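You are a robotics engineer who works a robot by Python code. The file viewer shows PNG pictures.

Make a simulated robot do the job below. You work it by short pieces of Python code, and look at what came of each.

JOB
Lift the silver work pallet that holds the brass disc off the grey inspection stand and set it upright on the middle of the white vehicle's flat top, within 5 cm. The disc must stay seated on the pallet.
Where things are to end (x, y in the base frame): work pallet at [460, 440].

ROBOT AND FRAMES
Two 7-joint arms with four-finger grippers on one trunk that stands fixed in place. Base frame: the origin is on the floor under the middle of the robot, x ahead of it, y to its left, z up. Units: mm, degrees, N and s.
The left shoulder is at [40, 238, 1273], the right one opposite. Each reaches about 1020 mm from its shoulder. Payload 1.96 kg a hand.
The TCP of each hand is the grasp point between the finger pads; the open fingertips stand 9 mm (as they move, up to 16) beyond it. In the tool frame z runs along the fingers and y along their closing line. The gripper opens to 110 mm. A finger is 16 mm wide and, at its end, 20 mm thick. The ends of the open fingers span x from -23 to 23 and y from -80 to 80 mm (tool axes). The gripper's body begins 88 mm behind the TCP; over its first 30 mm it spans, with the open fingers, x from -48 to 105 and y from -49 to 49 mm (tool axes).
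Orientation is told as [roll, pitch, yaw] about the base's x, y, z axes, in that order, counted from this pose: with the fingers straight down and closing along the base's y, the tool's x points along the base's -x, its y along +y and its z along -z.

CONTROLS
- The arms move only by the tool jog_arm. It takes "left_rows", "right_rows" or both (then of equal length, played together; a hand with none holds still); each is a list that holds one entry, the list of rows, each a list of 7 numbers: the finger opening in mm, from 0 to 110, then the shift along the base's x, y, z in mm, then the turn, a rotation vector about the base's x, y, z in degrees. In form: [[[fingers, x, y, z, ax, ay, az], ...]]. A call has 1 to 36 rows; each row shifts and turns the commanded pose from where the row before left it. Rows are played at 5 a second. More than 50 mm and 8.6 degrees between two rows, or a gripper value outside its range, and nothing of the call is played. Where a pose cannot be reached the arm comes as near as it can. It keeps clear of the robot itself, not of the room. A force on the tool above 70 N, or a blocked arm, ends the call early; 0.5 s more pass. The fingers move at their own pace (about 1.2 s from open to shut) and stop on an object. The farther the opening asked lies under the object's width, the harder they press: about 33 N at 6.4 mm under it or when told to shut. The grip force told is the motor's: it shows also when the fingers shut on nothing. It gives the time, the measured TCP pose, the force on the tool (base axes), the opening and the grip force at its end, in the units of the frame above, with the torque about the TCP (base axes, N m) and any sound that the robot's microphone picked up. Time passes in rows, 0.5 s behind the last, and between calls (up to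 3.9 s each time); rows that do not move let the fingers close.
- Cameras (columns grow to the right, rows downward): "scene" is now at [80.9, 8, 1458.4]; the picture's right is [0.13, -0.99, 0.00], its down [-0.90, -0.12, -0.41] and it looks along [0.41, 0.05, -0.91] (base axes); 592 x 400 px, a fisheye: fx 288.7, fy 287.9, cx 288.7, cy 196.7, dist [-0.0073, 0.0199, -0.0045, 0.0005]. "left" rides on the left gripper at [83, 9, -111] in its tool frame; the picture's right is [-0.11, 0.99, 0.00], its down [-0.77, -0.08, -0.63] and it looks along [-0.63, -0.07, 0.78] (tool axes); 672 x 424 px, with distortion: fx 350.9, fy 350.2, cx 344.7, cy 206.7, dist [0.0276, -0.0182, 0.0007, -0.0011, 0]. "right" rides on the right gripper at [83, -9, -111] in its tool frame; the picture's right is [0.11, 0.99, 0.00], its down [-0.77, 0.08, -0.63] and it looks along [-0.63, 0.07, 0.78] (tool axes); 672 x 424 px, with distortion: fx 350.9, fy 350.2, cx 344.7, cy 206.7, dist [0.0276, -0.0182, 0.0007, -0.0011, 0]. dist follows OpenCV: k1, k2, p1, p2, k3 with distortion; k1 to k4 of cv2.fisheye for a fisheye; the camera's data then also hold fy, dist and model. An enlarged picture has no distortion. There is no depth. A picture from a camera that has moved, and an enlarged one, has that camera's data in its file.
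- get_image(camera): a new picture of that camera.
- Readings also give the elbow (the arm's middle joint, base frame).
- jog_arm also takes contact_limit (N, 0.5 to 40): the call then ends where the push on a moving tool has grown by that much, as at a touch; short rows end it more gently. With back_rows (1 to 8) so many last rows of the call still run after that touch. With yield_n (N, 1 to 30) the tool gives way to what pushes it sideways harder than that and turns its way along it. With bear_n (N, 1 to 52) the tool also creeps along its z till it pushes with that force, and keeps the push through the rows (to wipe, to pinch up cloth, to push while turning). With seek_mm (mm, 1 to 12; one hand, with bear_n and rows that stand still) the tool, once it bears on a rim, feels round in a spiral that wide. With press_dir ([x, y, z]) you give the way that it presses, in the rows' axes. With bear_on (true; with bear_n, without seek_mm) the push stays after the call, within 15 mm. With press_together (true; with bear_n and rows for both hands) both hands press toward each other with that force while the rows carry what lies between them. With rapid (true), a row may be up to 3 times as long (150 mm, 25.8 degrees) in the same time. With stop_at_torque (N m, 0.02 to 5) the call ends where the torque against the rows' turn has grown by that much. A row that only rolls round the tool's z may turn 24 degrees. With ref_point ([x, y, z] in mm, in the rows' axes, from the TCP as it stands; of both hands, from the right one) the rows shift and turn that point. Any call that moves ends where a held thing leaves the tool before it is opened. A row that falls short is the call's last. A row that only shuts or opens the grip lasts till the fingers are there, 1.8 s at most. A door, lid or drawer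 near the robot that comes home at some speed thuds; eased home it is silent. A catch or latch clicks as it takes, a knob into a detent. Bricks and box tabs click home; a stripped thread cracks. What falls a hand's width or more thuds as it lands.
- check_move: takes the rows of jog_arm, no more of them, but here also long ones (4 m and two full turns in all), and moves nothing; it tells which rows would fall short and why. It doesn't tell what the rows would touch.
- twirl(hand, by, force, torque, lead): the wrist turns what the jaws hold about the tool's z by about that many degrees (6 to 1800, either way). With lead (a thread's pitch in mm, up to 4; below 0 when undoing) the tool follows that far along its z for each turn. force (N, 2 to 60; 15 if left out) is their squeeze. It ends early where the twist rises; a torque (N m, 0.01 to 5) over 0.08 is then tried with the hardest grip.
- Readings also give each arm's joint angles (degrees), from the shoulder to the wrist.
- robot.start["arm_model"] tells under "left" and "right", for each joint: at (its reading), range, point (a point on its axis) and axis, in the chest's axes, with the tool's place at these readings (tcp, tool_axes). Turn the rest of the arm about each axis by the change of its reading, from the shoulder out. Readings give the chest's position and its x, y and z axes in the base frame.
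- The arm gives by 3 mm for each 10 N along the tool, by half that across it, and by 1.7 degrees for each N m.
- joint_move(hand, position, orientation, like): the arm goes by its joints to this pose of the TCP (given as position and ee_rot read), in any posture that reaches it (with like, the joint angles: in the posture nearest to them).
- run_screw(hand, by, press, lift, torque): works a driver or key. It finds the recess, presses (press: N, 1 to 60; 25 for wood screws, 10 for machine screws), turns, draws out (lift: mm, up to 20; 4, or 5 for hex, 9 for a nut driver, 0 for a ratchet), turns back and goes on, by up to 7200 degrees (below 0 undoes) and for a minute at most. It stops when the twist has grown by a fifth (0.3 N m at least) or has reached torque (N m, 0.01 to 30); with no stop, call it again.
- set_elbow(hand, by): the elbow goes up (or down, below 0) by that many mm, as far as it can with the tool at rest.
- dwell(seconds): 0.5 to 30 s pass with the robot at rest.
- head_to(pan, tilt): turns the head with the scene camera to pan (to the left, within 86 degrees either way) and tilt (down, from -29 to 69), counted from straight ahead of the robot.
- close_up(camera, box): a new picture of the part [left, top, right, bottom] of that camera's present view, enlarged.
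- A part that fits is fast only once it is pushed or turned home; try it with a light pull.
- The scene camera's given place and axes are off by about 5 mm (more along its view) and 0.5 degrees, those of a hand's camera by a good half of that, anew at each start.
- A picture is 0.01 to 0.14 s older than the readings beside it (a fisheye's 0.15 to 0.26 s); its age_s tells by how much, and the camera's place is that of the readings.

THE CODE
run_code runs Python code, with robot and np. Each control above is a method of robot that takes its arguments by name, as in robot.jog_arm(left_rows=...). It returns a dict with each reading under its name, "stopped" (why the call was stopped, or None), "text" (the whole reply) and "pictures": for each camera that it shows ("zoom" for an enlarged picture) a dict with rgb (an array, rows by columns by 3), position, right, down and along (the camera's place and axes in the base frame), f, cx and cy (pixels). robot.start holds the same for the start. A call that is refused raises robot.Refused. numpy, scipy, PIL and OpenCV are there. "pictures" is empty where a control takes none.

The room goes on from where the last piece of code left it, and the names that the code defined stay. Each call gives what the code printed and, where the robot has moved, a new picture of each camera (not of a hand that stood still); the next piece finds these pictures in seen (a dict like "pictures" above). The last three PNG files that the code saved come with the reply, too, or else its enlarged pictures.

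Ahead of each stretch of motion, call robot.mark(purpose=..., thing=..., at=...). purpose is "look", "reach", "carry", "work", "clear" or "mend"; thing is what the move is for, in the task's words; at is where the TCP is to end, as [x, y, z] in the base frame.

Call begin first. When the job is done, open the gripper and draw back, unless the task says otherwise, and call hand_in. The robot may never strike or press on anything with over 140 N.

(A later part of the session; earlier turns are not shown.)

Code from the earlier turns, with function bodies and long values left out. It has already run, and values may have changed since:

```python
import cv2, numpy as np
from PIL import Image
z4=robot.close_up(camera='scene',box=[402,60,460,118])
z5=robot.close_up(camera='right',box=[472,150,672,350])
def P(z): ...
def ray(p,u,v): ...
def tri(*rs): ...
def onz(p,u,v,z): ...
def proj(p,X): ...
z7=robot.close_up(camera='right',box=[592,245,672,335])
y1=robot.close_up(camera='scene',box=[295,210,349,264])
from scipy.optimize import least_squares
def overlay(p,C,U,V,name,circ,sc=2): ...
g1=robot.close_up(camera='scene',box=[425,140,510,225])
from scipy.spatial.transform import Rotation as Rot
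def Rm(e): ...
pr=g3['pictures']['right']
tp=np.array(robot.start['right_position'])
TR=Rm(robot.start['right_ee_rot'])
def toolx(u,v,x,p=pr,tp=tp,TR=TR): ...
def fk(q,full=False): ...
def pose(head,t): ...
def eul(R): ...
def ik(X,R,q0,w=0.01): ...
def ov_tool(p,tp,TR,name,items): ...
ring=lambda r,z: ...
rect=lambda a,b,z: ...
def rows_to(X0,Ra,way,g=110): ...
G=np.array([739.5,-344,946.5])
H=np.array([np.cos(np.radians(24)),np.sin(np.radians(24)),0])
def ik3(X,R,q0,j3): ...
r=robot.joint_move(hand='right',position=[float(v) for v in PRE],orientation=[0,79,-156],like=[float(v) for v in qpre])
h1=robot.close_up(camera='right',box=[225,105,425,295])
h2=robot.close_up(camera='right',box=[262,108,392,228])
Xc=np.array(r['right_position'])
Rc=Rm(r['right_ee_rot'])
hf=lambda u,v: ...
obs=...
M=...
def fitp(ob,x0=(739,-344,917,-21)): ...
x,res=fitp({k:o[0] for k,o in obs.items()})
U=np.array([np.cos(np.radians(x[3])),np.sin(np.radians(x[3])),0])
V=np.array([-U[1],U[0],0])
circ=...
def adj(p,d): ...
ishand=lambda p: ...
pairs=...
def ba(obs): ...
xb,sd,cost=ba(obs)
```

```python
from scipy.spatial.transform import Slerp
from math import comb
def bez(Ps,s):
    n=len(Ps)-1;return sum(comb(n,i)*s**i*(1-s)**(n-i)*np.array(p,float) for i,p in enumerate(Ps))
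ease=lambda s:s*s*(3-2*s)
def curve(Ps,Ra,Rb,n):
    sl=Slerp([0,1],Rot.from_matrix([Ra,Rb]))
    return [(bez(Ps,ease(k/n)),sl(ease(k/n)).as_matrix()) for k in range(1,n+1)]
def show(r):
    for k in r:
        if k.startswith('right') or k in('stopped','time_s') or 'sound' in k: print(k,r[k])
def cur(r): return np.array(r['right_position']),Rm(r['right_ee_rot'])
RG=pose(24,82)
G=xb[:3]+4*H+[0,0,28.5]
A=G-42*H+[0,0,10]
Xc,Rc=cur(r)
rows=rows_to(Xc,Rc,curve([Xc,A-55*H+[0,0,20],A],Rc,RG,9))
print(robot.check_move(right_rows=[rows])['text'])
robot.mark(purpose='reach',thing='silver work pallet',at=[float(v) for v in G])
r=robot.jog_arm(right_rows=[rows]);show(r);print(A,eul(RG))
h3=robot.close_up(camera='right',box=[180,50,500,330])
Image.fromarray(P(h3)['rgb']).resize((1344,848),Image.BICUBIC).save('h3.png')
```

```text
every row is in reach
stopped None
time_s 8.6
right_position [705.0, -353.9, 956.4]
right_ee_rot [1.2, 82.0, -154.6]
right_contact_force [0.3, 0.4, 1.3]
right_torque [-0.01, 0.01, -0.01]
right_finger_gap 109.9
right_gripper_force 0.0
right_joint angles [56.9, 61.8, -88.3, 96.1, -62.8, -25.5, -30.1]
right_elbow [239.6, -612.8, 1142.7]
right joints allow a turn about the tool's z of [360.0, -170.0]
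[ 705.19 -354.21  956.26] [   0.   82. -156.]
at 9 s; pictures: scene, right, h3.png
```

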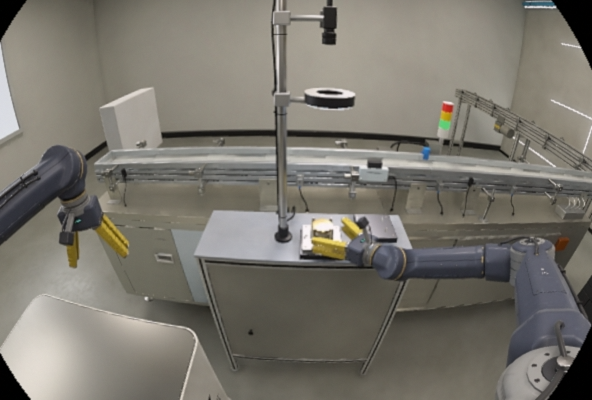

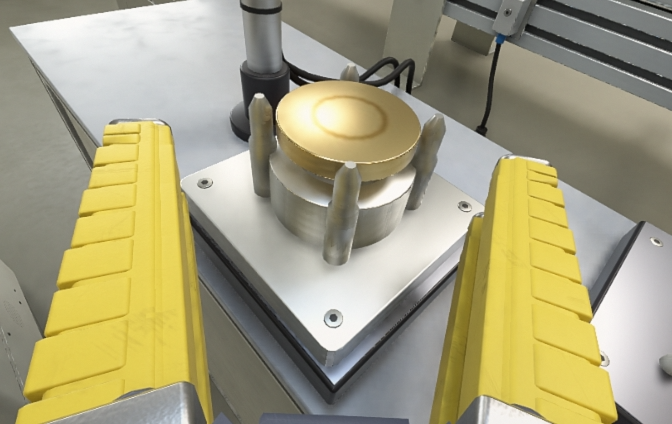

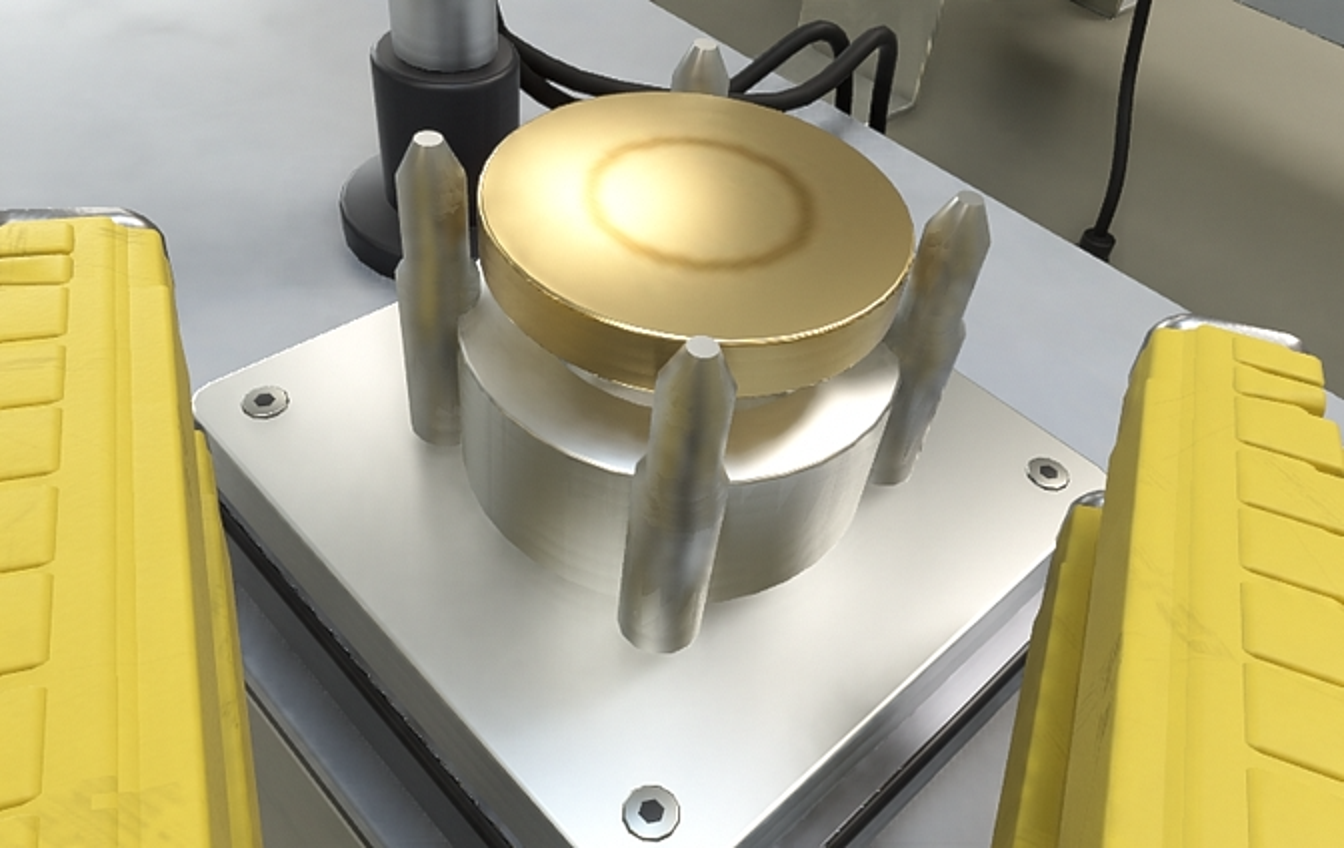

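```python
new={'sNR':(652,812),'sFR':(1047,472),'sNL':(264,401),'pNR':(702,347),'pFR':(970,198),'pNL':(428,138),'pFL':(704,44)}
for k,uv in new.items(): obs[k].append((h3,*hf(*uv)))
xb,sd,cost=ba(obs);print(xb,sd,cost)
print(fitp({k:(adj(h3,xb[5:11]),*hf(*uv)) for k,uv in new.items()}))
print(fitp({k:(h3,*hf(*uv)) for k,uv in new.items()}))
y4=robot.close_up(camera='scene',box=[292,195,382,285])
Xc,Rc=cur(r)
ov_tool(adj(y4,xb[11:17]),Xc,Rc,'y4.png',[(rect(23,80,1),(0,0,255))])
```

```text
[ 738.68 -339.8   919.27  -21.02    1.      0.87   -1.18   -0.23   -0.13
    0.4     0.07   -2.85    0.58   -4.32    0.05   -0.15   -0.12] [1.78 0.7  2.12 0.22 0.01 0.34 0.76 2.3  0.12 0.08 0.1  3.79 3.94 1.87
 0.24 0.26 0.13] 6.293600528102716
(array([ 738.39, -339.99,  919.58,  -21.02]), array([-0.37, -0.45, -0.31,  0.6 ,  0.37,  0.99,  0.31, -0.48,  0.4 ,
       -0.36, -0.66,  0.16,  0.27, -0.01]))
(array([ 737.11, -338.4 ,  918.67,  -20.78]), array([-0.29, -0.42,  0.46,  0.45,  1.  ,  1.51, -0.34, -0.8 ,  0.29,
       -0.79, -0.88,  0.5 ,  0.19,  0.13]))
at 9 s; pictures: y4.png
```

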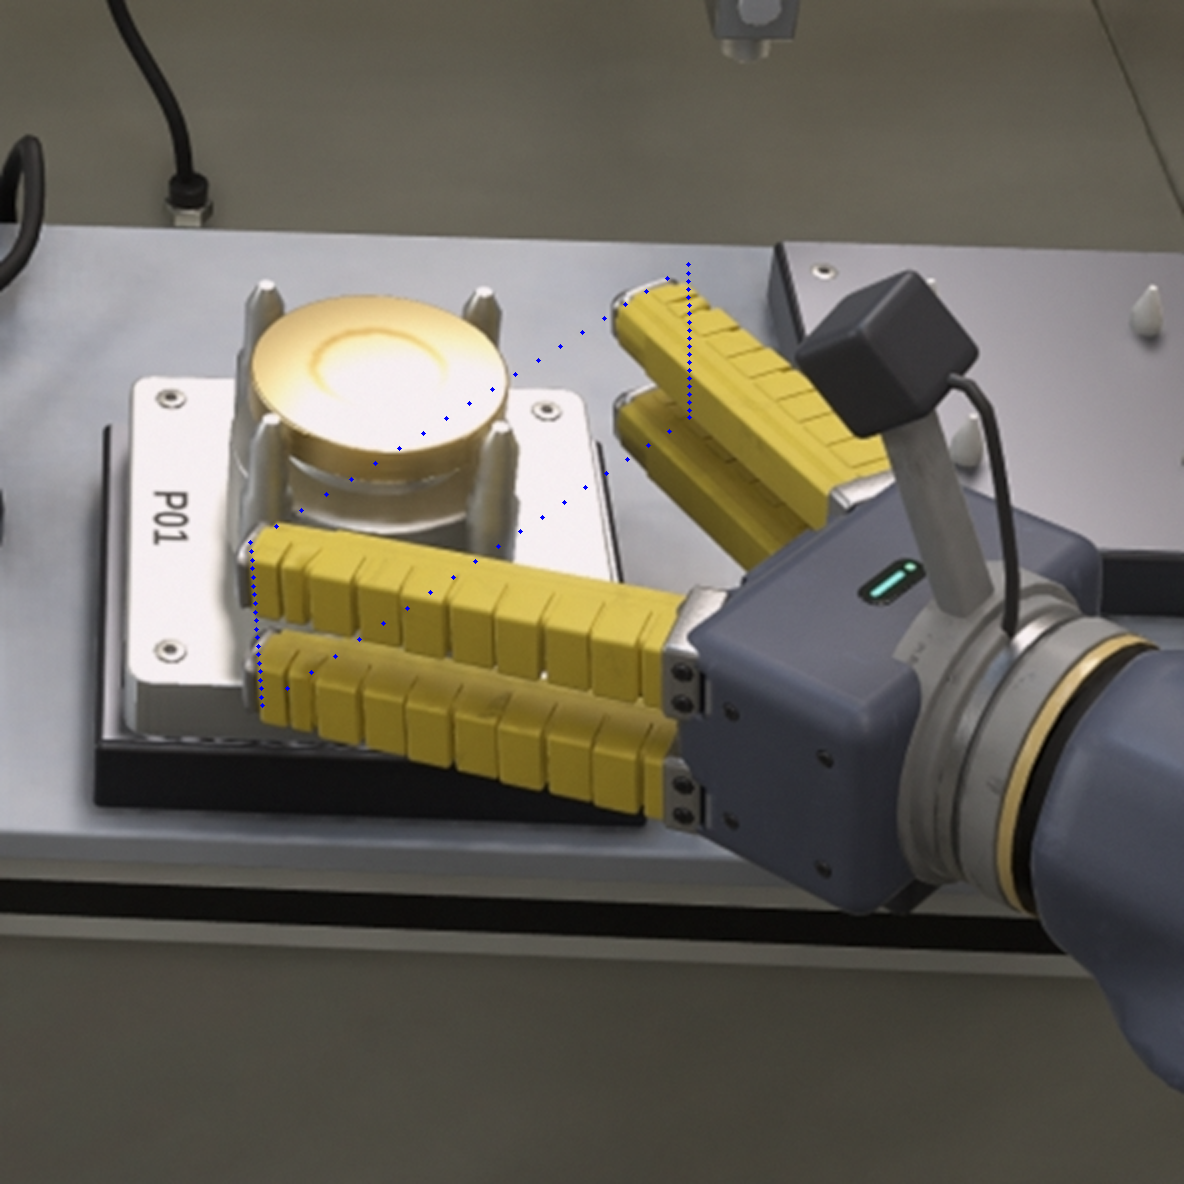

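```python
PC=np.array([738.6,-339.9,919.4])
G=PC+6*H+[0,0,29.3]
rows=rows_to(Xc,Rc,curve([Xc,G-15*H+[0,0,1],G],Rc,RG,6))
robot.mark(purpose='reach',thing='silver work pallet',at=[float(v) for v in G])
r=robot.jog_arm(right_rows=[rows],contact_limit=8);show(r);print(G)
h4=robot.close_up(camera='right',box=[90,40,620,400])
y4=robot.close_up(camera='scene',box=[292,195,372,275])
```

```text
stopped None
time_s 10.9
right_position [744.7, -337.2, 950.0]
right_ee_rot [-1.5, 82.0, -157.5]
right_contact_force [-1.1, -0.2, -0.1]
right_torque [-0.02, -0.01, 0.0]
right_finger_gap 109.9
right_gripper_force 0.1
right_joint angles [57.6, 56.5, -87.1, 89.5, -64.2, -23.1, -29.1]
right_elbow [271.5, -589.8, 1129.4]
right joints allow a turn about the tool's z of [360.0, -170.0]
[ 744.08 -337.46  948.7 ]
at 11 s; pictures: scene, right, 040_zoom.png, 041_zoom.png
```

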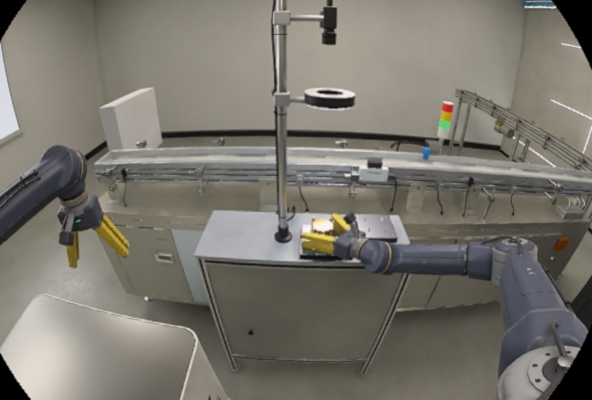

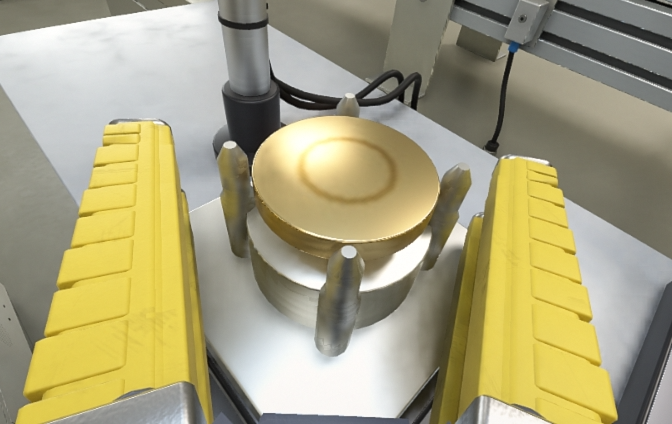

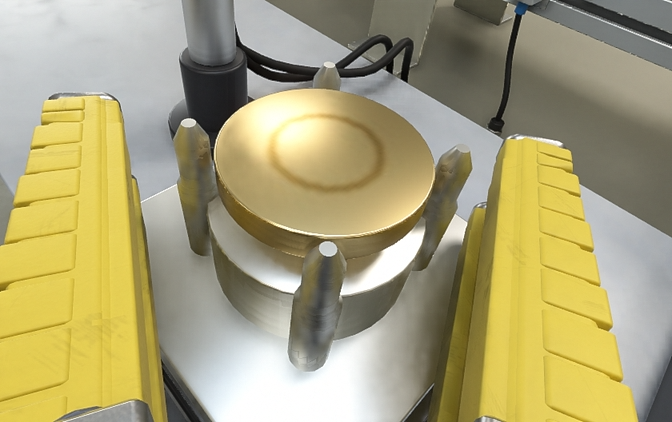

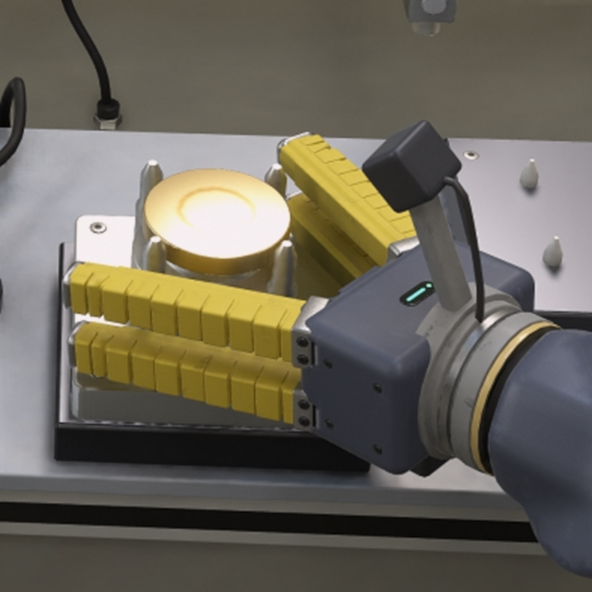

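```python
robot.mark(purpose='reach',thing='silver work pallet',at=[float(v) for v in G])
r=robot.jog_arm(right_rows=[[[98,-0.3,-0.2,-1.2,0,0,0],[88,0,0,0,0,0,0],[78,0,0,0,0,0,0],[70,0,0,0,0,0,0],[70,0,0,0,0,0,0]]]);show(r)
h4=robot.close_up(camera='right',box=[90,40,620,400])
y4=robot.close_up(camera='scene',box=[292,195,372,275])
```

```text
stopped None
time_s 13.0
right_position [743.3, -338.7, 948.0]
right_ee_rot [-1.2, 82.5, -157.4]
right_contact_force [5.0, -1.7, -0.7]
right_mean force [3.8, -1.54, -0.11]
right_torque [0.09, -0.14, -0.04]
right_finger_gap 92.4
right_gripper_force 28.9
right_joint angles [57.1, 56.3, -86.7, 89.2, -65.1, -23.6, -28.3]
right_elbow [271.8, -587.9, 1125.7]
right joints allow a turn about the tool's z of [360.0, -170.0]
at 13 s; pictures: scene, right, 044_zoom.png, 045_zoom.png
```

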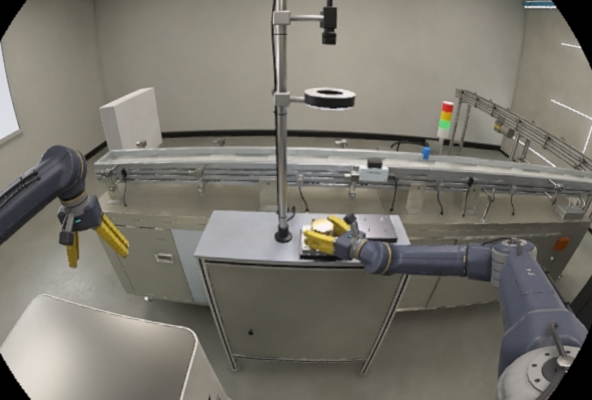

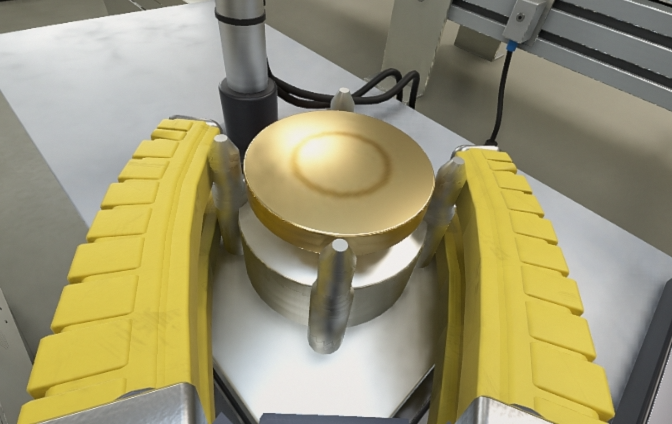

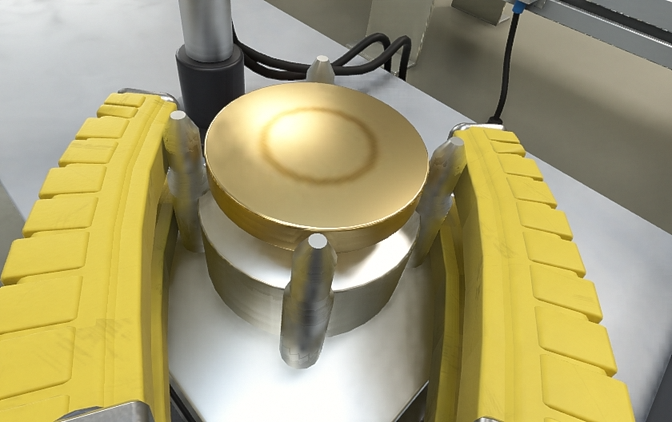

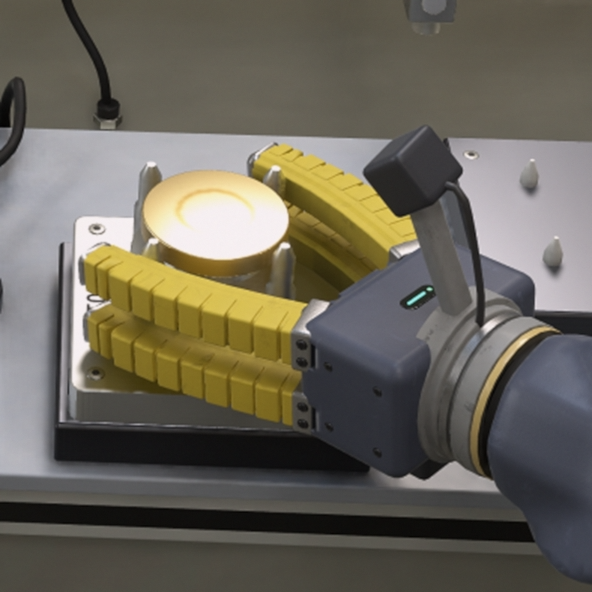

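```python
Xg,Rg=cur(r);hg=h4
robot.mark(purpose='carry',thing='silver work pallet',at=[float(Xg[0]),float(Xg[1]),float(Xg[2]+45)])
r=robot.jog_arm(right_rows=[[[70,0,0,d,0,0,0] for d in (2,4,5,5,5,5,5,5,5,4)]],contact_limit=28);show(r)
h4=robot.close_up(camera='right',box=[90,40,620,400])
y4=robot.close_up(camera='scene',box=[292,185,372,265])
```

```text
stopped stopped in row 10 (right hand): the held thing left the tool; the commanded pose is now the measured one
time_s 16.1
right_position [745.0, -339.1, 996.6]
right_ee_rot [0.1, 82.5, -155.9]
right_contact_force [0.5, 1.1, 0.8]
right_torque [0.0, 0.03, 0.0]
right_finger_gap 70.5
right_gripper_force 2.5
right_joint angles [63.1, 59.1, -89.3, 94.2, -52.9, -22.4, -38.5]
right_elbow [268.2, -602.6, 1158.5]
right joints allow a turn about the tool's z of [360.0, -170.0]
at 16 s; pictures: scene, right, 048_zoom.png, 049_zoom.png
```

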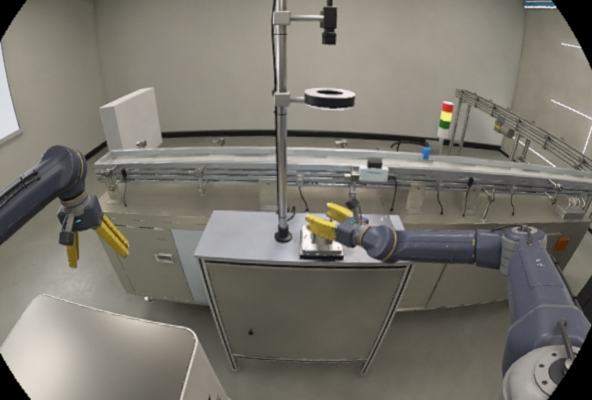

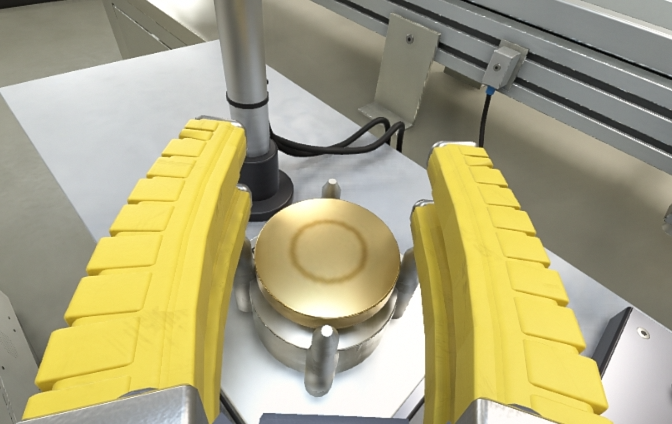

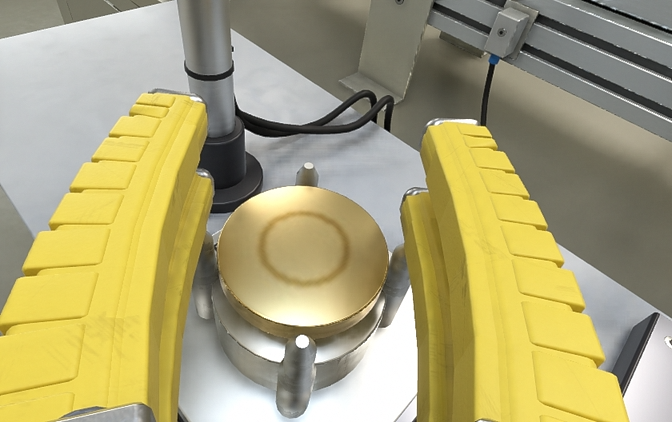

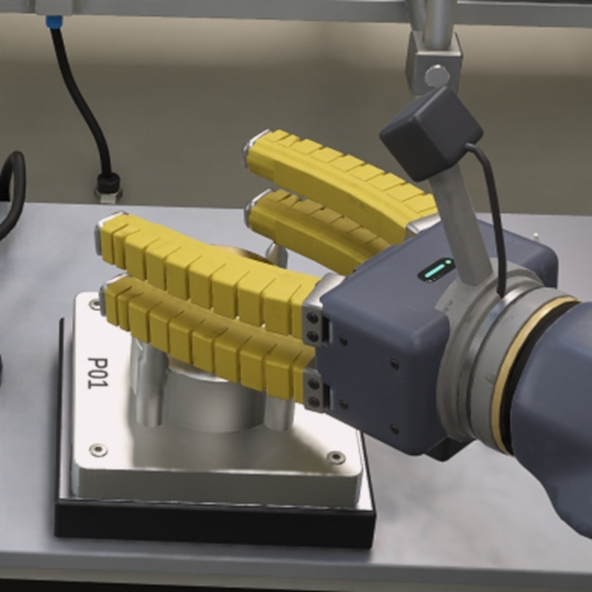

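```python
print(r['text'])
t1=robot.close_up(camera='scene',box=[345,85,475,195])
t2=robot.close_up(camera='scene',box=[295,218,349,264])
t3=robot.close_up(camera='right',box=[200,160,460,424])
Xc,Rc=cur(r)
print(fitp({'pNR':(adj(h4,xb[5:11]),302,342),'pFL':(adj(h4,xb[5:11]),309,166)}))
for k in M: print(k,proj(adj(h4,xb[5:11]),PC+Rot.from_euler('z',-21,degrees=True).apply(M[k])),proj(adj(t2,xb[11:17]),PC+Rot.from_euler('z',-21,degrees=True).apply(M[k])))
print('at grip',fitp({k:(adj(hg,xb[5:11]),*uv) for k,uv in {'pNR':(317,241),'pFL':(322,58),'pNL':(178,115),'pFR':(456,142)}.items()}))
```

```text
time_s: 16.1
left_position: [635.2, 271.4, 1085.4]
left_ee_rot: [-0.1, -0.1, 4.5]
left_contact_force: [0.5, 0.2, -0.1]
left_torque: [0.0, -0.04, 0.0]
left_finger_gap: 110.0
left_gripper_force: 0.0
left_joint angles: [86.2, 41.7, -77.7, 92.0, 130.7, -124.1, 97.7]
left_elbow: [393.8, 505.8, 1255.0]
right_position: [745.0, -339.1, 996.6]
right_ee_rot: [0.1, 82.5, -155.9]
right_contact_force: [0.5, 1.1, 0.8]
right_torque: [0.0, 0.03, 0.0]
right_finger_gap: 70.5
right_gripper_force: 2.5
right_joint angles: [63.1, 59.1, -89.3, 94.2, -52.9, -22.4, -38.5]
right_elbow: [268.2, -602.6, 1158.5]
right joints allow a turn about the tool's z of: [360.0, -170.0]
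chest position: [-0.3, 0.2, 1272.5]
chest axes: [[1.0, 0.0, 0.0001], [0.0, 1.0, 0.0], [-0.0001, 0.0, 1.0]]
head pan, tilt: [-18.1, 32.0]
stopped in row 10 (right hand): the held thing left the tool; the commanded pose is now the measured one
(array([ 736.42, -339.95,  918.39,  -20.93]), array([-0.,  0.,  0., -0.]))
sNR [289.04 492.19] [424.13 346.94]
sFR [446.6  314.89] [401.76 187.51]
sNL [141.39 296.55] [166.97 337.36]
pNR [305.14 334.26] [373.48 197.69]
pFR [412.73 240.21] [363.13 112.84]
pNL [200.64 224.46] [229.82 192.77]
pFL [311.4  161.32] [226.96 108.42]
at grip (array([ 737.68, -338.36,  919.01,  -21.4 ]), array([-0.15, -0.21,  0.27,  0.76, -0.3 ,  0.2 ,  0.29, -0.57]))
at 16 s; pictures: 051_zoom.png, 052_zoom.png, 053_zoom.png
```

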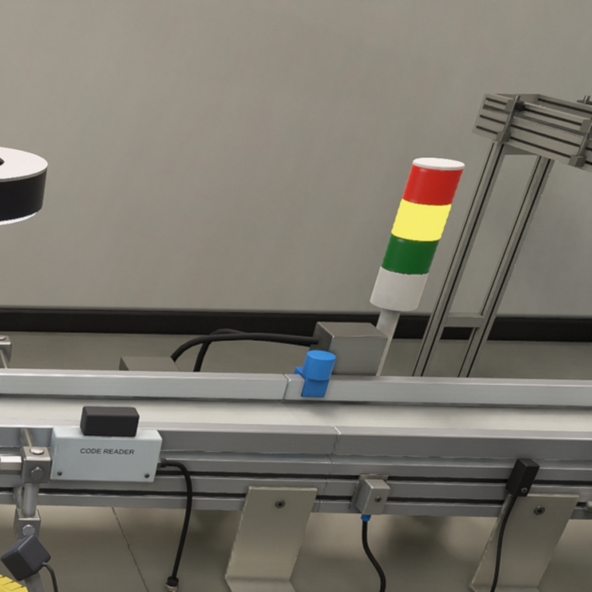

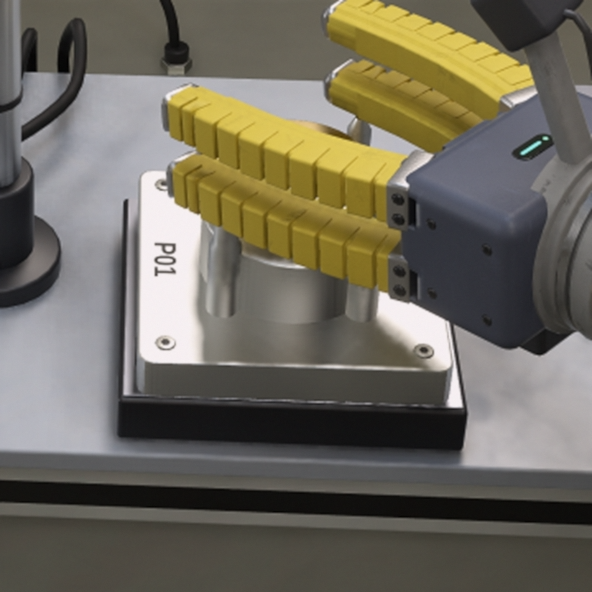

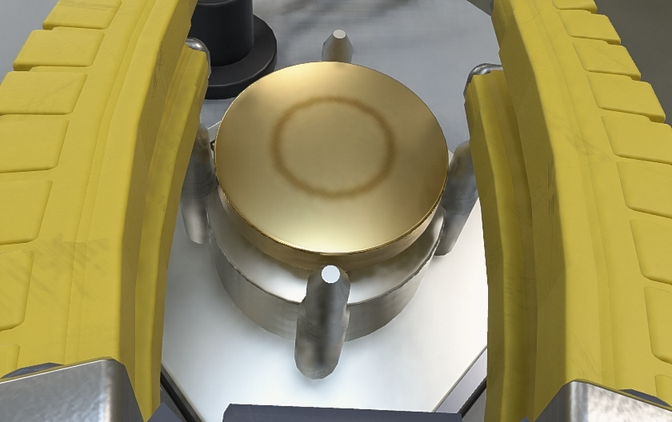

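```python
ds=xb[11:17];dh=xb[5:11]
print('box under body',[toolx(*hf(*uv),-48,adj(g1,ds),tp,TR) for uv in [(385,412),(432,405),(372,440)]])
XA=np.array([705.0,-353.9,956.4]);RA=Rm([1.2,82.0,-154.6])
print([toolx(*uv,-48,adj(t2,ds),Xc,Rc) for uv in [(522,347),(540,355),(562,338)]])
a=P(hg)['rgb'];b=P(h4)['rgb']
Image.fromarray(np.hstack([a[60:,:260],b[60:,:260]])).resize((1560,1092),Image.BICUBIC).save('c1.png')
Image.fromarray(np.hstack([a[60:,390:],b[60:,390:]])).resize((1692,1092),Image.BICUBIC).save('c2.png')
```

```text
box under body [array([ -48.  ,   15.62, -133.91]), array([ -48.  ,   -2.28, -133.69]), array([ -48.  ,   16.55, -125.03])]
[array([ -48.  ,  -18.41, -124.87]), array([ -48.  ,  -17.96, -132.39]), array([ -48.  ,   -4.78, -132.18])]
at 16 s; pictures: c1.png, c2.png
```

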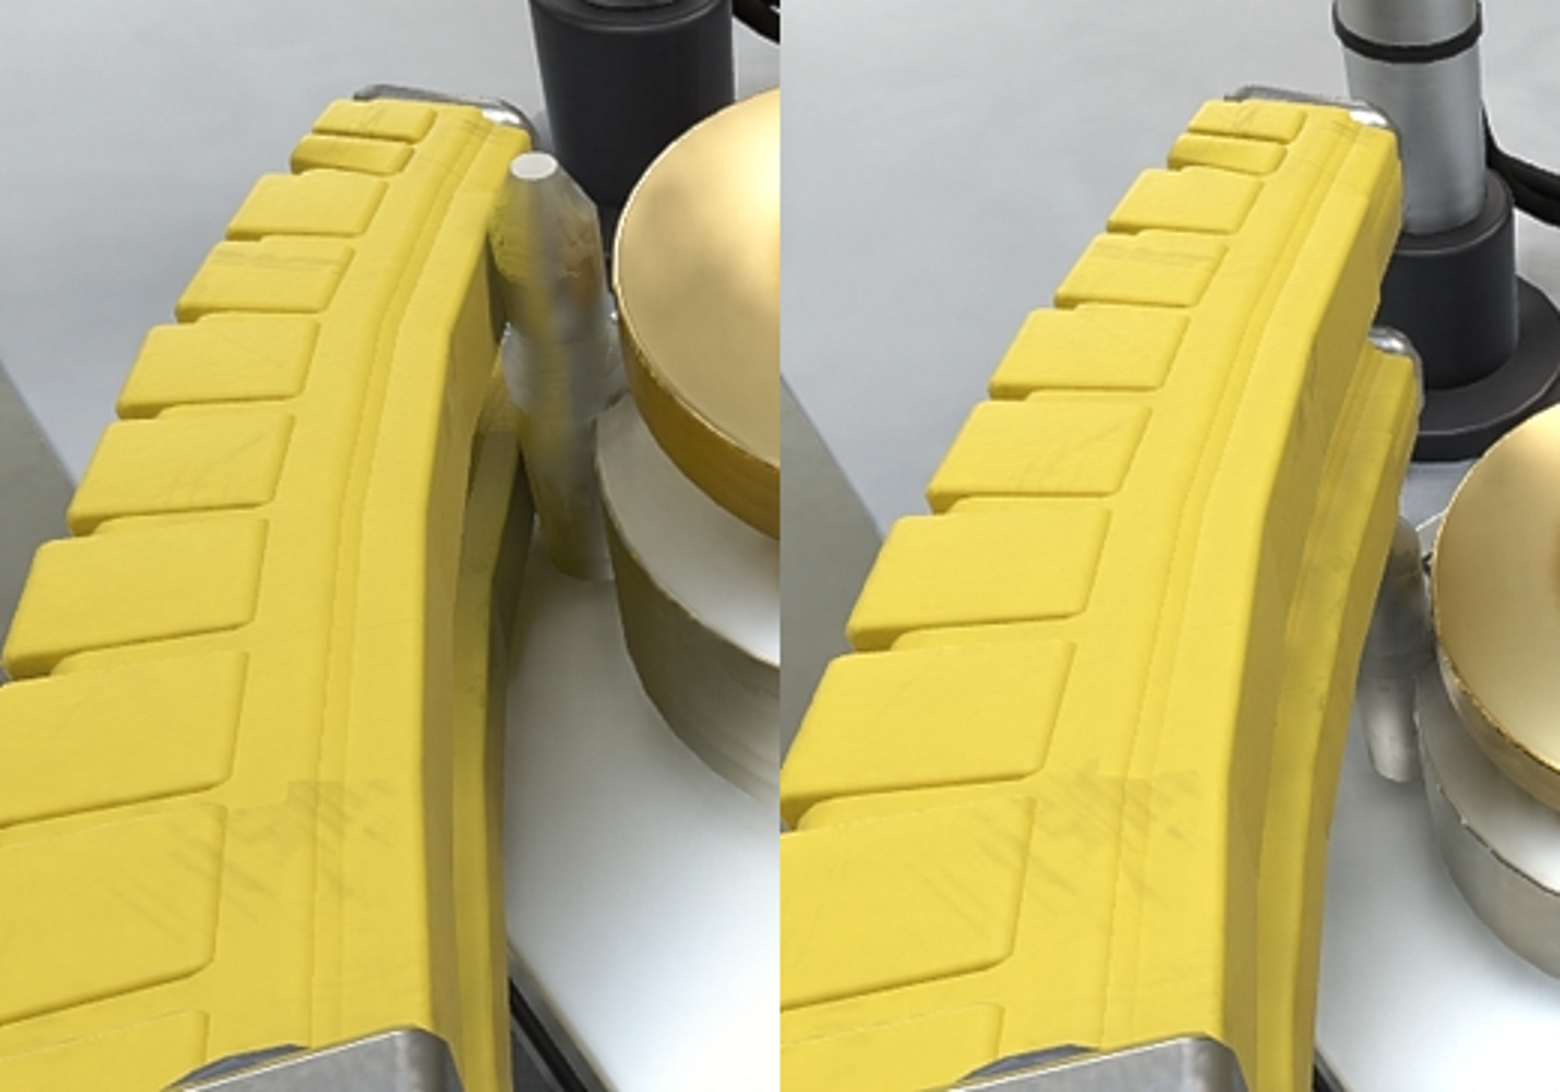

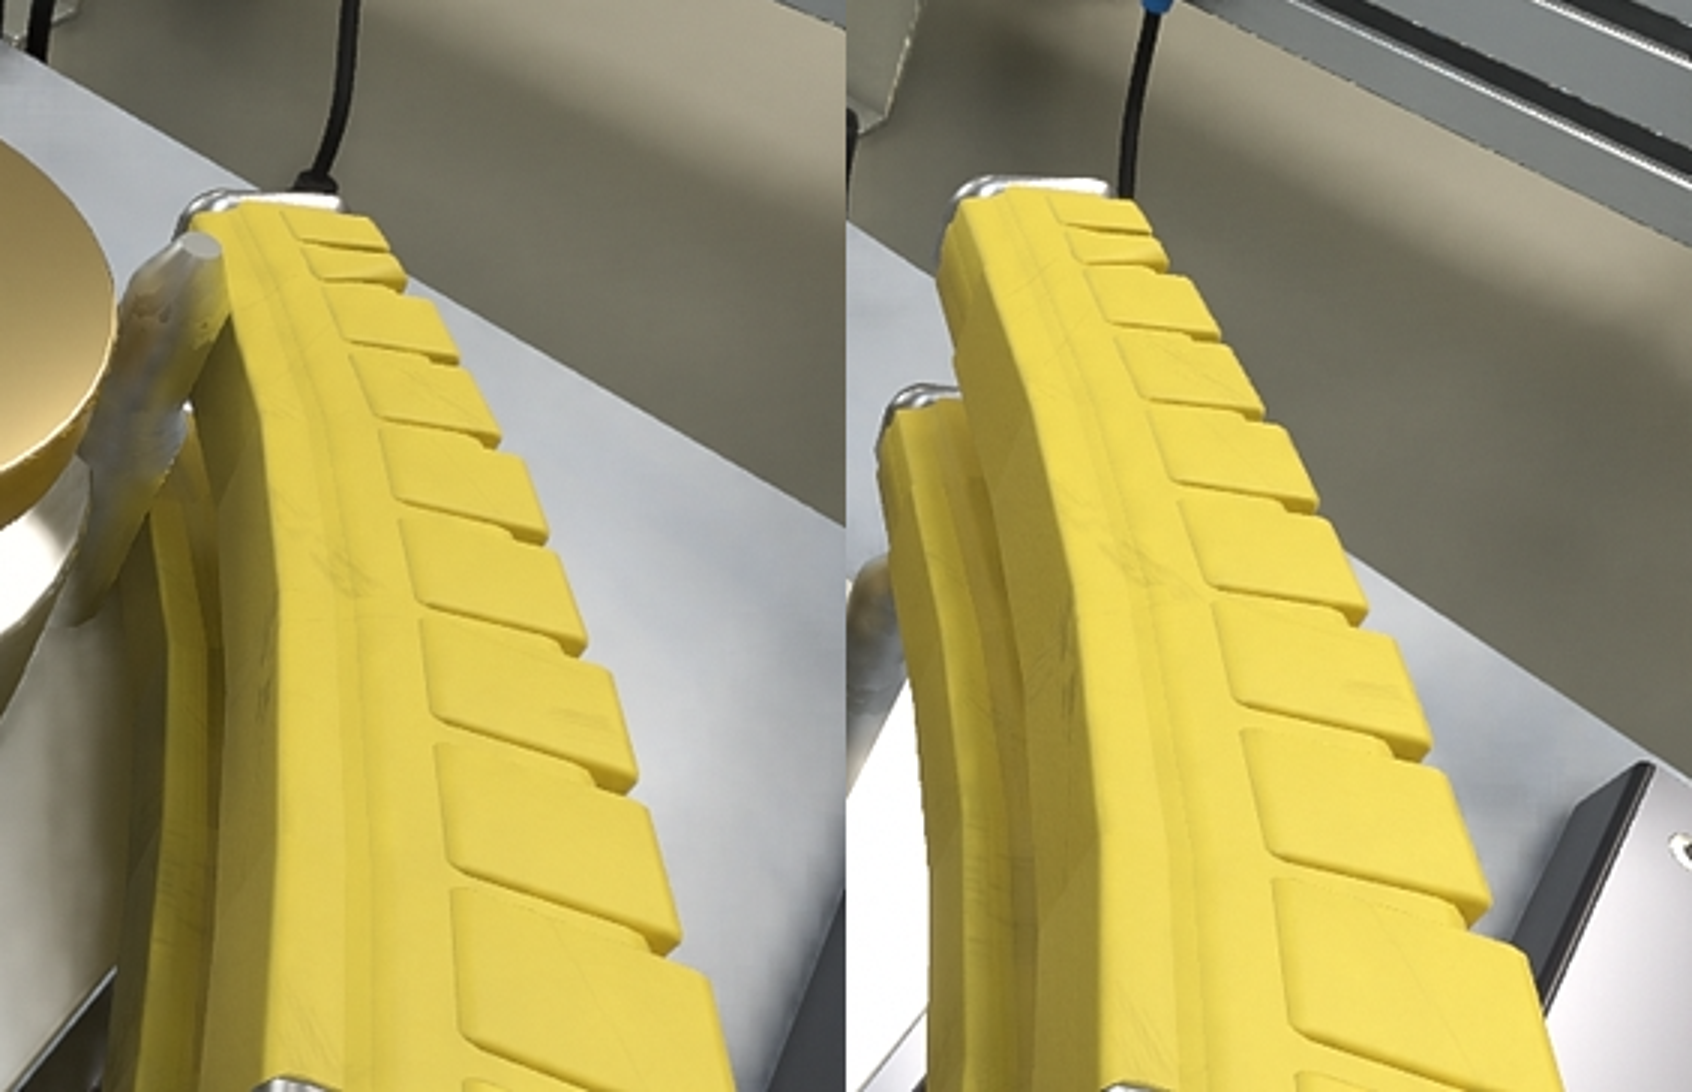

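```python
PC=np.array([736.2,-339.2,919.0])
A=PC+12*H+[0,0,27.5]
robot.mark(purpose='mend',thing='silver work pallet',at=[float(v) for v in PC+21*H+[0,0,27]])
Xc,Rc=cur(r)
rows=[[110,0,0,0,0,0,0]]+rows_to(Xc,Rc,curve([Xc,A-4*H+[0,0,8],A],Rc,pose(24,83),6))
r=robot.jog_arm(right_rows=[rows],contact_limit=8);show(r);print(A)
h5=robot.close_up(camera='right',box=[170,90,520,400])
Image.fromarray(P(h5)['rgb']).resize((1344,848),Image.BICUBIC).save('h5.png')
```

```text
stopped None
time_s 19.3
right_position [747.6, -334.4, 945.8]
right_ee_rot [-0.3, 83.1, -156.4]
right_contact_force [0.2, 0.4, 0.0]
right_torque [0.0, 0.05, 0.05]
right_finger_gap 110.3
right_gripper_force 0.1
right_joint angles [55.5, 55.5, -84.5, 88.6, -66.0, -23.5, -28.7]
right_elbow [272.6, -586.5, 1117.5]
right joints allow a turn about the tool's z of [360.0, -170.0]
[ 747.16 -334.32  946.5 ]
at 19 s; pictures: scene, right, h5.png
```

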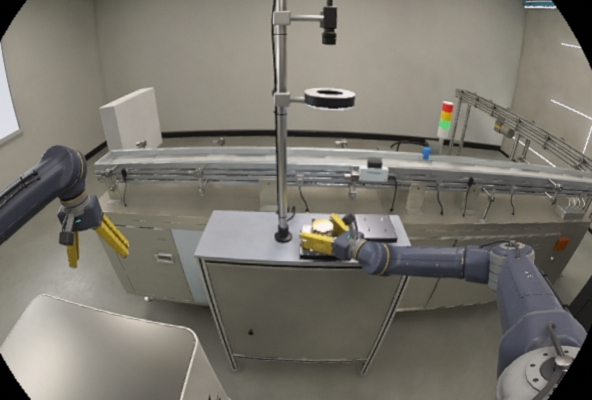

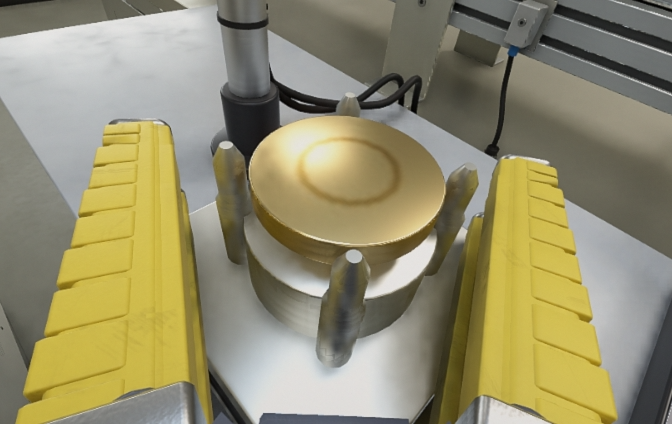

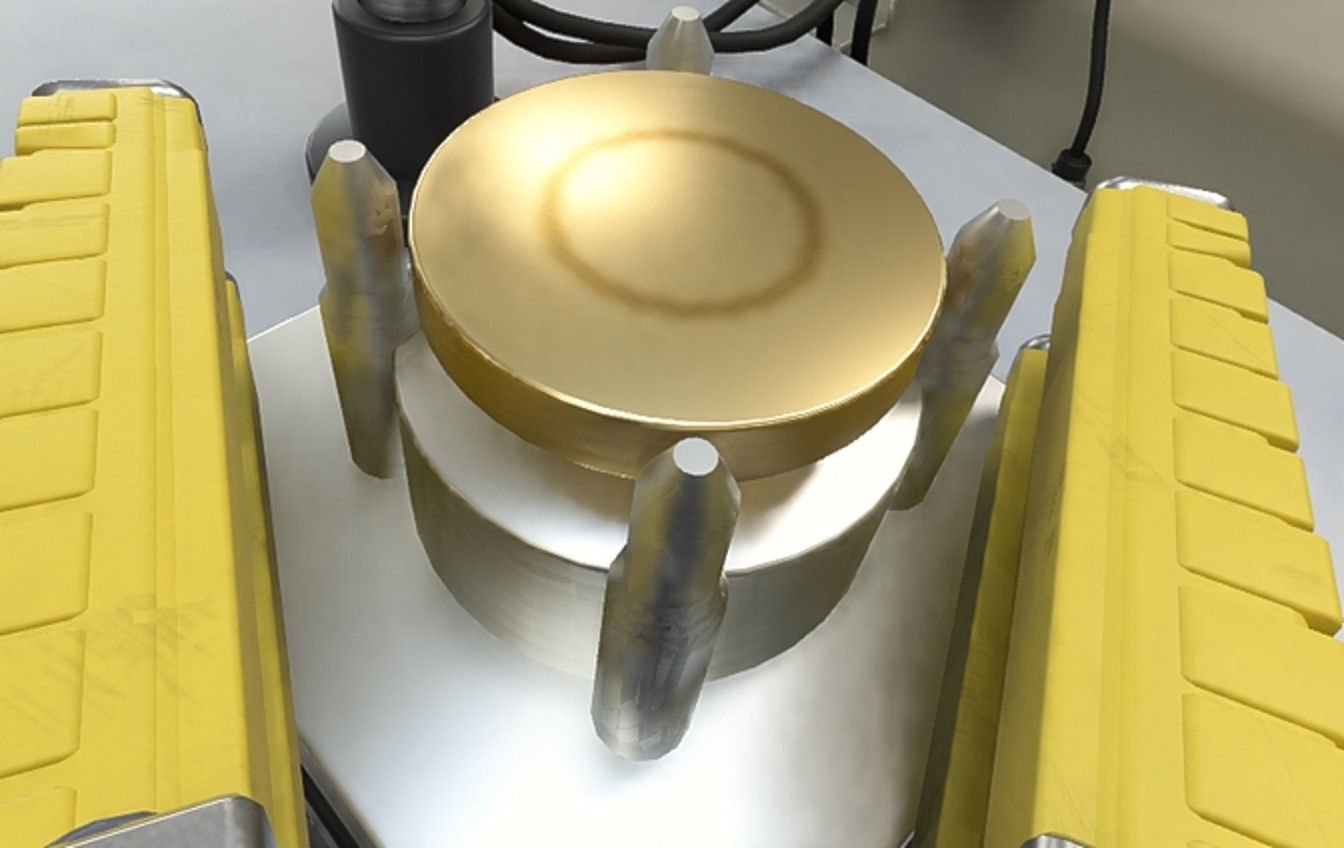

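```python
x,res=fitp({k:(adj(h5,dh),*hf(*uv)) for k,uv in {'pNR':(695,456),'pFL':(685,12),'pNL':(347,151),'pFR':(1012,210)}.items()});print(x,res)
Xc,Rc=cur(r)
Rz=Rot.from_euler('z',x[3],degrees=True)
for k in ('pNL','pFR','pNR'):
    for h in (0,48): print(k,h,Rc.T@(x[:3]+Rz.apply([M[k][0],M[k][1],h])-Xc))
```

```text
[ 738.76 -339.91  918.99  -20.72] [ 0.   -0.44  0.    1.1  -0.46 -0.05  0.48 -0.26]
pNL 0 [-27.91 -37.56  -7.27]
pNL 48 [ 19.75 -37.59 -13.03]
pFR 0 [-27.8   40.51  -6.76]
pFR 48 [ 19.86  40.48 -12.53]
pNR 0 [-32.54   1.73 -45.77]
pNR 48 [ 15.11   1.7  -51.53]
at 19 s; pictures: none, as the robot has not moved
```

```python
X70=np.array([745.0,-339.1,996.6]);R70=Rm([0.1,82.5,-155.9])
c1=lambda u,v,k:((u-780*k+.5)/3-.5,(v+.5)/3-.5+60)
c2=lambda u,v,k:((u-846*k+.5)/3-.5+390,(v+.5)/3-.5+60)
print('loaded')
for a,b in [((314,130),(388,245)),((291,163),(404,283)),((227,232),(458,355)),((176,310),(499,435)),((118,405),(547,530)),((69,520),(586,643)),((5,660),(635,777))]:
    print(toolx(*c1(*a,0),23,adj(hg,dh),Xg,Rg),toolx(*c2(*b,0),23,adj(hg,dh),Xg,Rg))
print('free')
for a,b in [((1187,130),(1152,230)),((1168,162),(1166,262)),((1108,226),(1220,332)),((1055,300),(1263,410)),((990,388),(1317,500)),((927,497),(1366,610)),((848,632),(1428,748))]:
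    print(toolx(*c1(*a,1),23,adj(h4,dh),X70,R70),toolx(*c2(*b,1),23,adj(h4,dh),X70,R70))
```

```text
loaded
[ 23.   -64.07  -1.65] [23.   58.89 -0.98]
[ 23.   -63.56  -8.08] [23.   57.73 -8.18]
[ 23.   -63.81 -20.13] [ 23.    58.17 -19.87]
[ 23.   -62.59 -31.31] [ 23.    56.83 -31.19]
[ 23.   -61.1  -42.62] [ 23.    55.42 -42.52]
[ 23.   -58.43 -53.68] [ 23.    52.66 -53.8 ]
[ 23.   -56.03 -64.56] [ 23.    50.18 -64.68]
free
[ 23.   -56.3   -2.43] [23.   50.76 -2.  ]
[ 23.   -55.89  -8.8 ] [23.   50.09 -8.24]
[ 23.   -56.84 -20.39] [ 23.    51.17 -20.  ]
[ 23.   -56.62 -31.52] [ 23.    50.57 -31.43]
[ 23.   -56.53 -42.61] [ 23.    50.37 -42.54]
[ 23.   -55.42 -53.77] [ 23.    48.84 -53.99]
[ 23.   -54.37 -64.92] [ 23.    47.32 -65.65]
at 19 s; pictures: none, as the robot has not moved
```

```python
pn=robot.get_image(camera='right')['pictures']['right']
for nm,p,X,R in [('start',pr,tp,TR),('now',pn,Xc,Rc),('h5',P(h5),Xc,Rc),('hg',P(hg),Xg,Rg),('h4',P(h4),X70,R70)]:
    print(nm,R.T@(p['position']-X),(R.T@p['along']).round(4).tolist(),(R.T@p['right']).round(4).tolist(),p['f'],p['cx'],p['cy'],p['rgb'].shape)
for a,b in pairs: print(toolx(*hf(*a),23,adj(pr,dh)),toolx(*hf(*b),23,adj(pr,dh)),toolx(*hf(*a),23,adj(pn,dh),Xc,Rc),toolx(*hf(*b),23,adj(pn,dh),Xc,Rc))
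print(toolx(*hf(20,98),23,adj(h5,dh),Xc,Rc),toolx(*hf(1246,213),23,adj(h5,dh),Xc,Rc))
print(toolx(*hf(90,513),23,adj(h5,dh),Xc,Rc),toolx(*hf(1180,588),23,adj(h5,dh),Xc,Rc))
```

```text
start [  83.89   -7.25 -111.8 ] [-0.626, 0.0685, 0.7768] [0.1079, 0.9941, -0.0007] 350.9 344.7 206.7 (424, 672, 3)
now [  82.66   -8.51 -111.01] [-0.624, 0.0682, 0.7784] [0.1069, 0.9943, -0.0014] 350.9 344.7 206.7 (424, 672, 3)
h5 [  82.66   -8.51 -111.01] [-0.624, 0.0682, 0.7784] [0.1069, 0.9943, -0.0014] 479.8 335.1 159.5 (422, 672, 3)
hg [  82.     -9.37 -110.14] [-0.6269, 0.065, 0.7764] [0.1057, 0.9944, 0.0021] 413.4 323.1 195.9 (422, 672, 3)
h4 [  81.96  -10.39 -112.99] [-0.6254, 0.0712, 0.7771] [0.1086, 0.994, -0.0037] 413.4 323.1 195.9 (422, 672, 3)
[ 23.   -74.74 -15.56] [ 23.    76.35 -14.14] [ 23.   -75.02 -16.  ] [ 23.    73.67 -14.89]
[ 23.   -67.46 -36.55] [ 23.    67.06 -37.12] [ 23.   -67.79 -36.75] [ 23.    64.47 -37.53]
[ 23.   -60.14 -57.3 ] [ 23.    59.41 -57.72] [ 23.   -60.54 -57.23] [ 23.    56.89 -57.8 ]
[ 23.   -52.38 -78.1 ] [ 23.    52.2  -78.47] [ 23.   -52.88 -77.72] [ 23.    49.77 -78.18]
[ 23.   -79.25  -2.09] [23.   79.27 -2.12] [ 23.   -79.5   -2.66] [23.   76.58 -3.02]
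[ 23.   -79.76  -2.26] [23.   77.38 -2.17]
[ 23.   -44.33 -63.47] [ 23.    40.85 -64.08]
at 19 s; pictures: none, as the robot has not moved
```

```python
Yr=np.array([H[1],-H[0],0])
d=11*H+2.9*Yr
robot.mark(purpose='mend',thing='silver work pallet',at=[float(v) for v in Xc+d])
r=robot.jog_arm(right_rows=[[[110,*map(float,v),0,0,0] for v in (3*H+1.9*Yr,5*H+1*Yr,3*H)]],contact_limit=6);show(r)
if r['stopped'] is None:
    h5b=robot.close_up(camera='right',box=[170,90,520,400]);Xb,Rb=cur(r)
    r=robot.jog_arm(right_rows=[[[0,0,0,0,0,0,0]]*5]);show(r)
    h6=robot.close_up(camera='right',box=[170,90,520,400])
    y4=robot.close_up(camera='scene',box=[295,208,355,264])
```

```text
stopped stopped in row 3 (right hand): the force on the tool changed by as much as was asked; the commanded pose now lies on the row's line, as far along as the tool got
time_s 20.5
right_position [751.2, -334.7, 946.4]
right_ee_rot [0.0, 83.2, -156.2]
right_contact_force [0.6, 0.1, -0.1]
right_torque [0.0, 0.0, 0.0]
right_finger_gap 110.3
right_gripper_force 0.1
right_joint angles [55.5, 55.0, -84.1, 87.6, -67.0, -22.8, -27.9]
right_elbow [273.9, -584.7, 1117.6]
right joints allow a turn about the tool's z of [360.0, -170.0]
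at 20 s; pictures: scene, right
```

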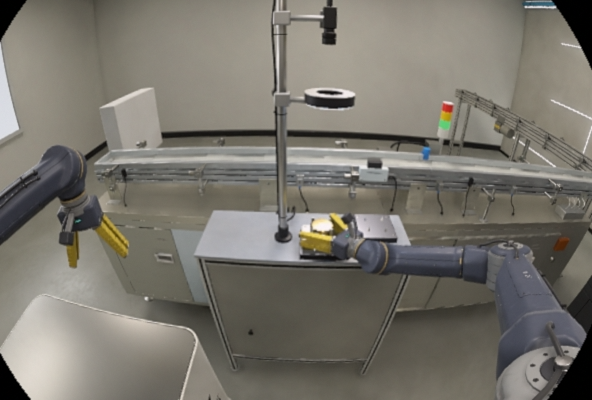

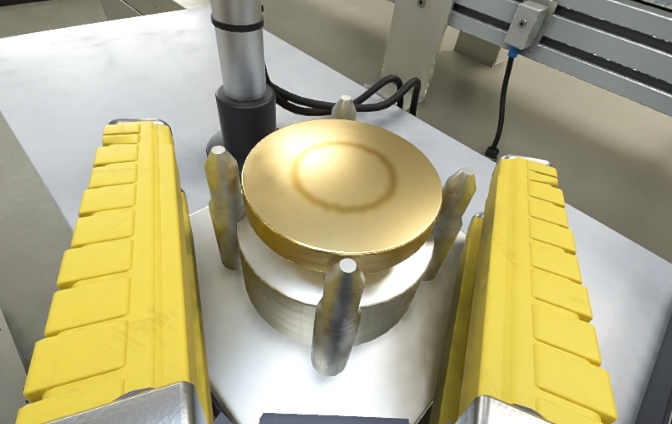

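```python
h6=robot.close_up(camera='right',box=[170,90,520,400])
y4=robot.close_up(camera='scene',box=[315,225,365,275])
Image.fromarray(P(h6)['rgb']).resize((1344,848),Image.BICUBIC).save('h6.png')
Image.fromarray(P(y4)['rgb']).save('y4.png')
```

```text
at 20 s; pictures: h6.png, y4.png
```

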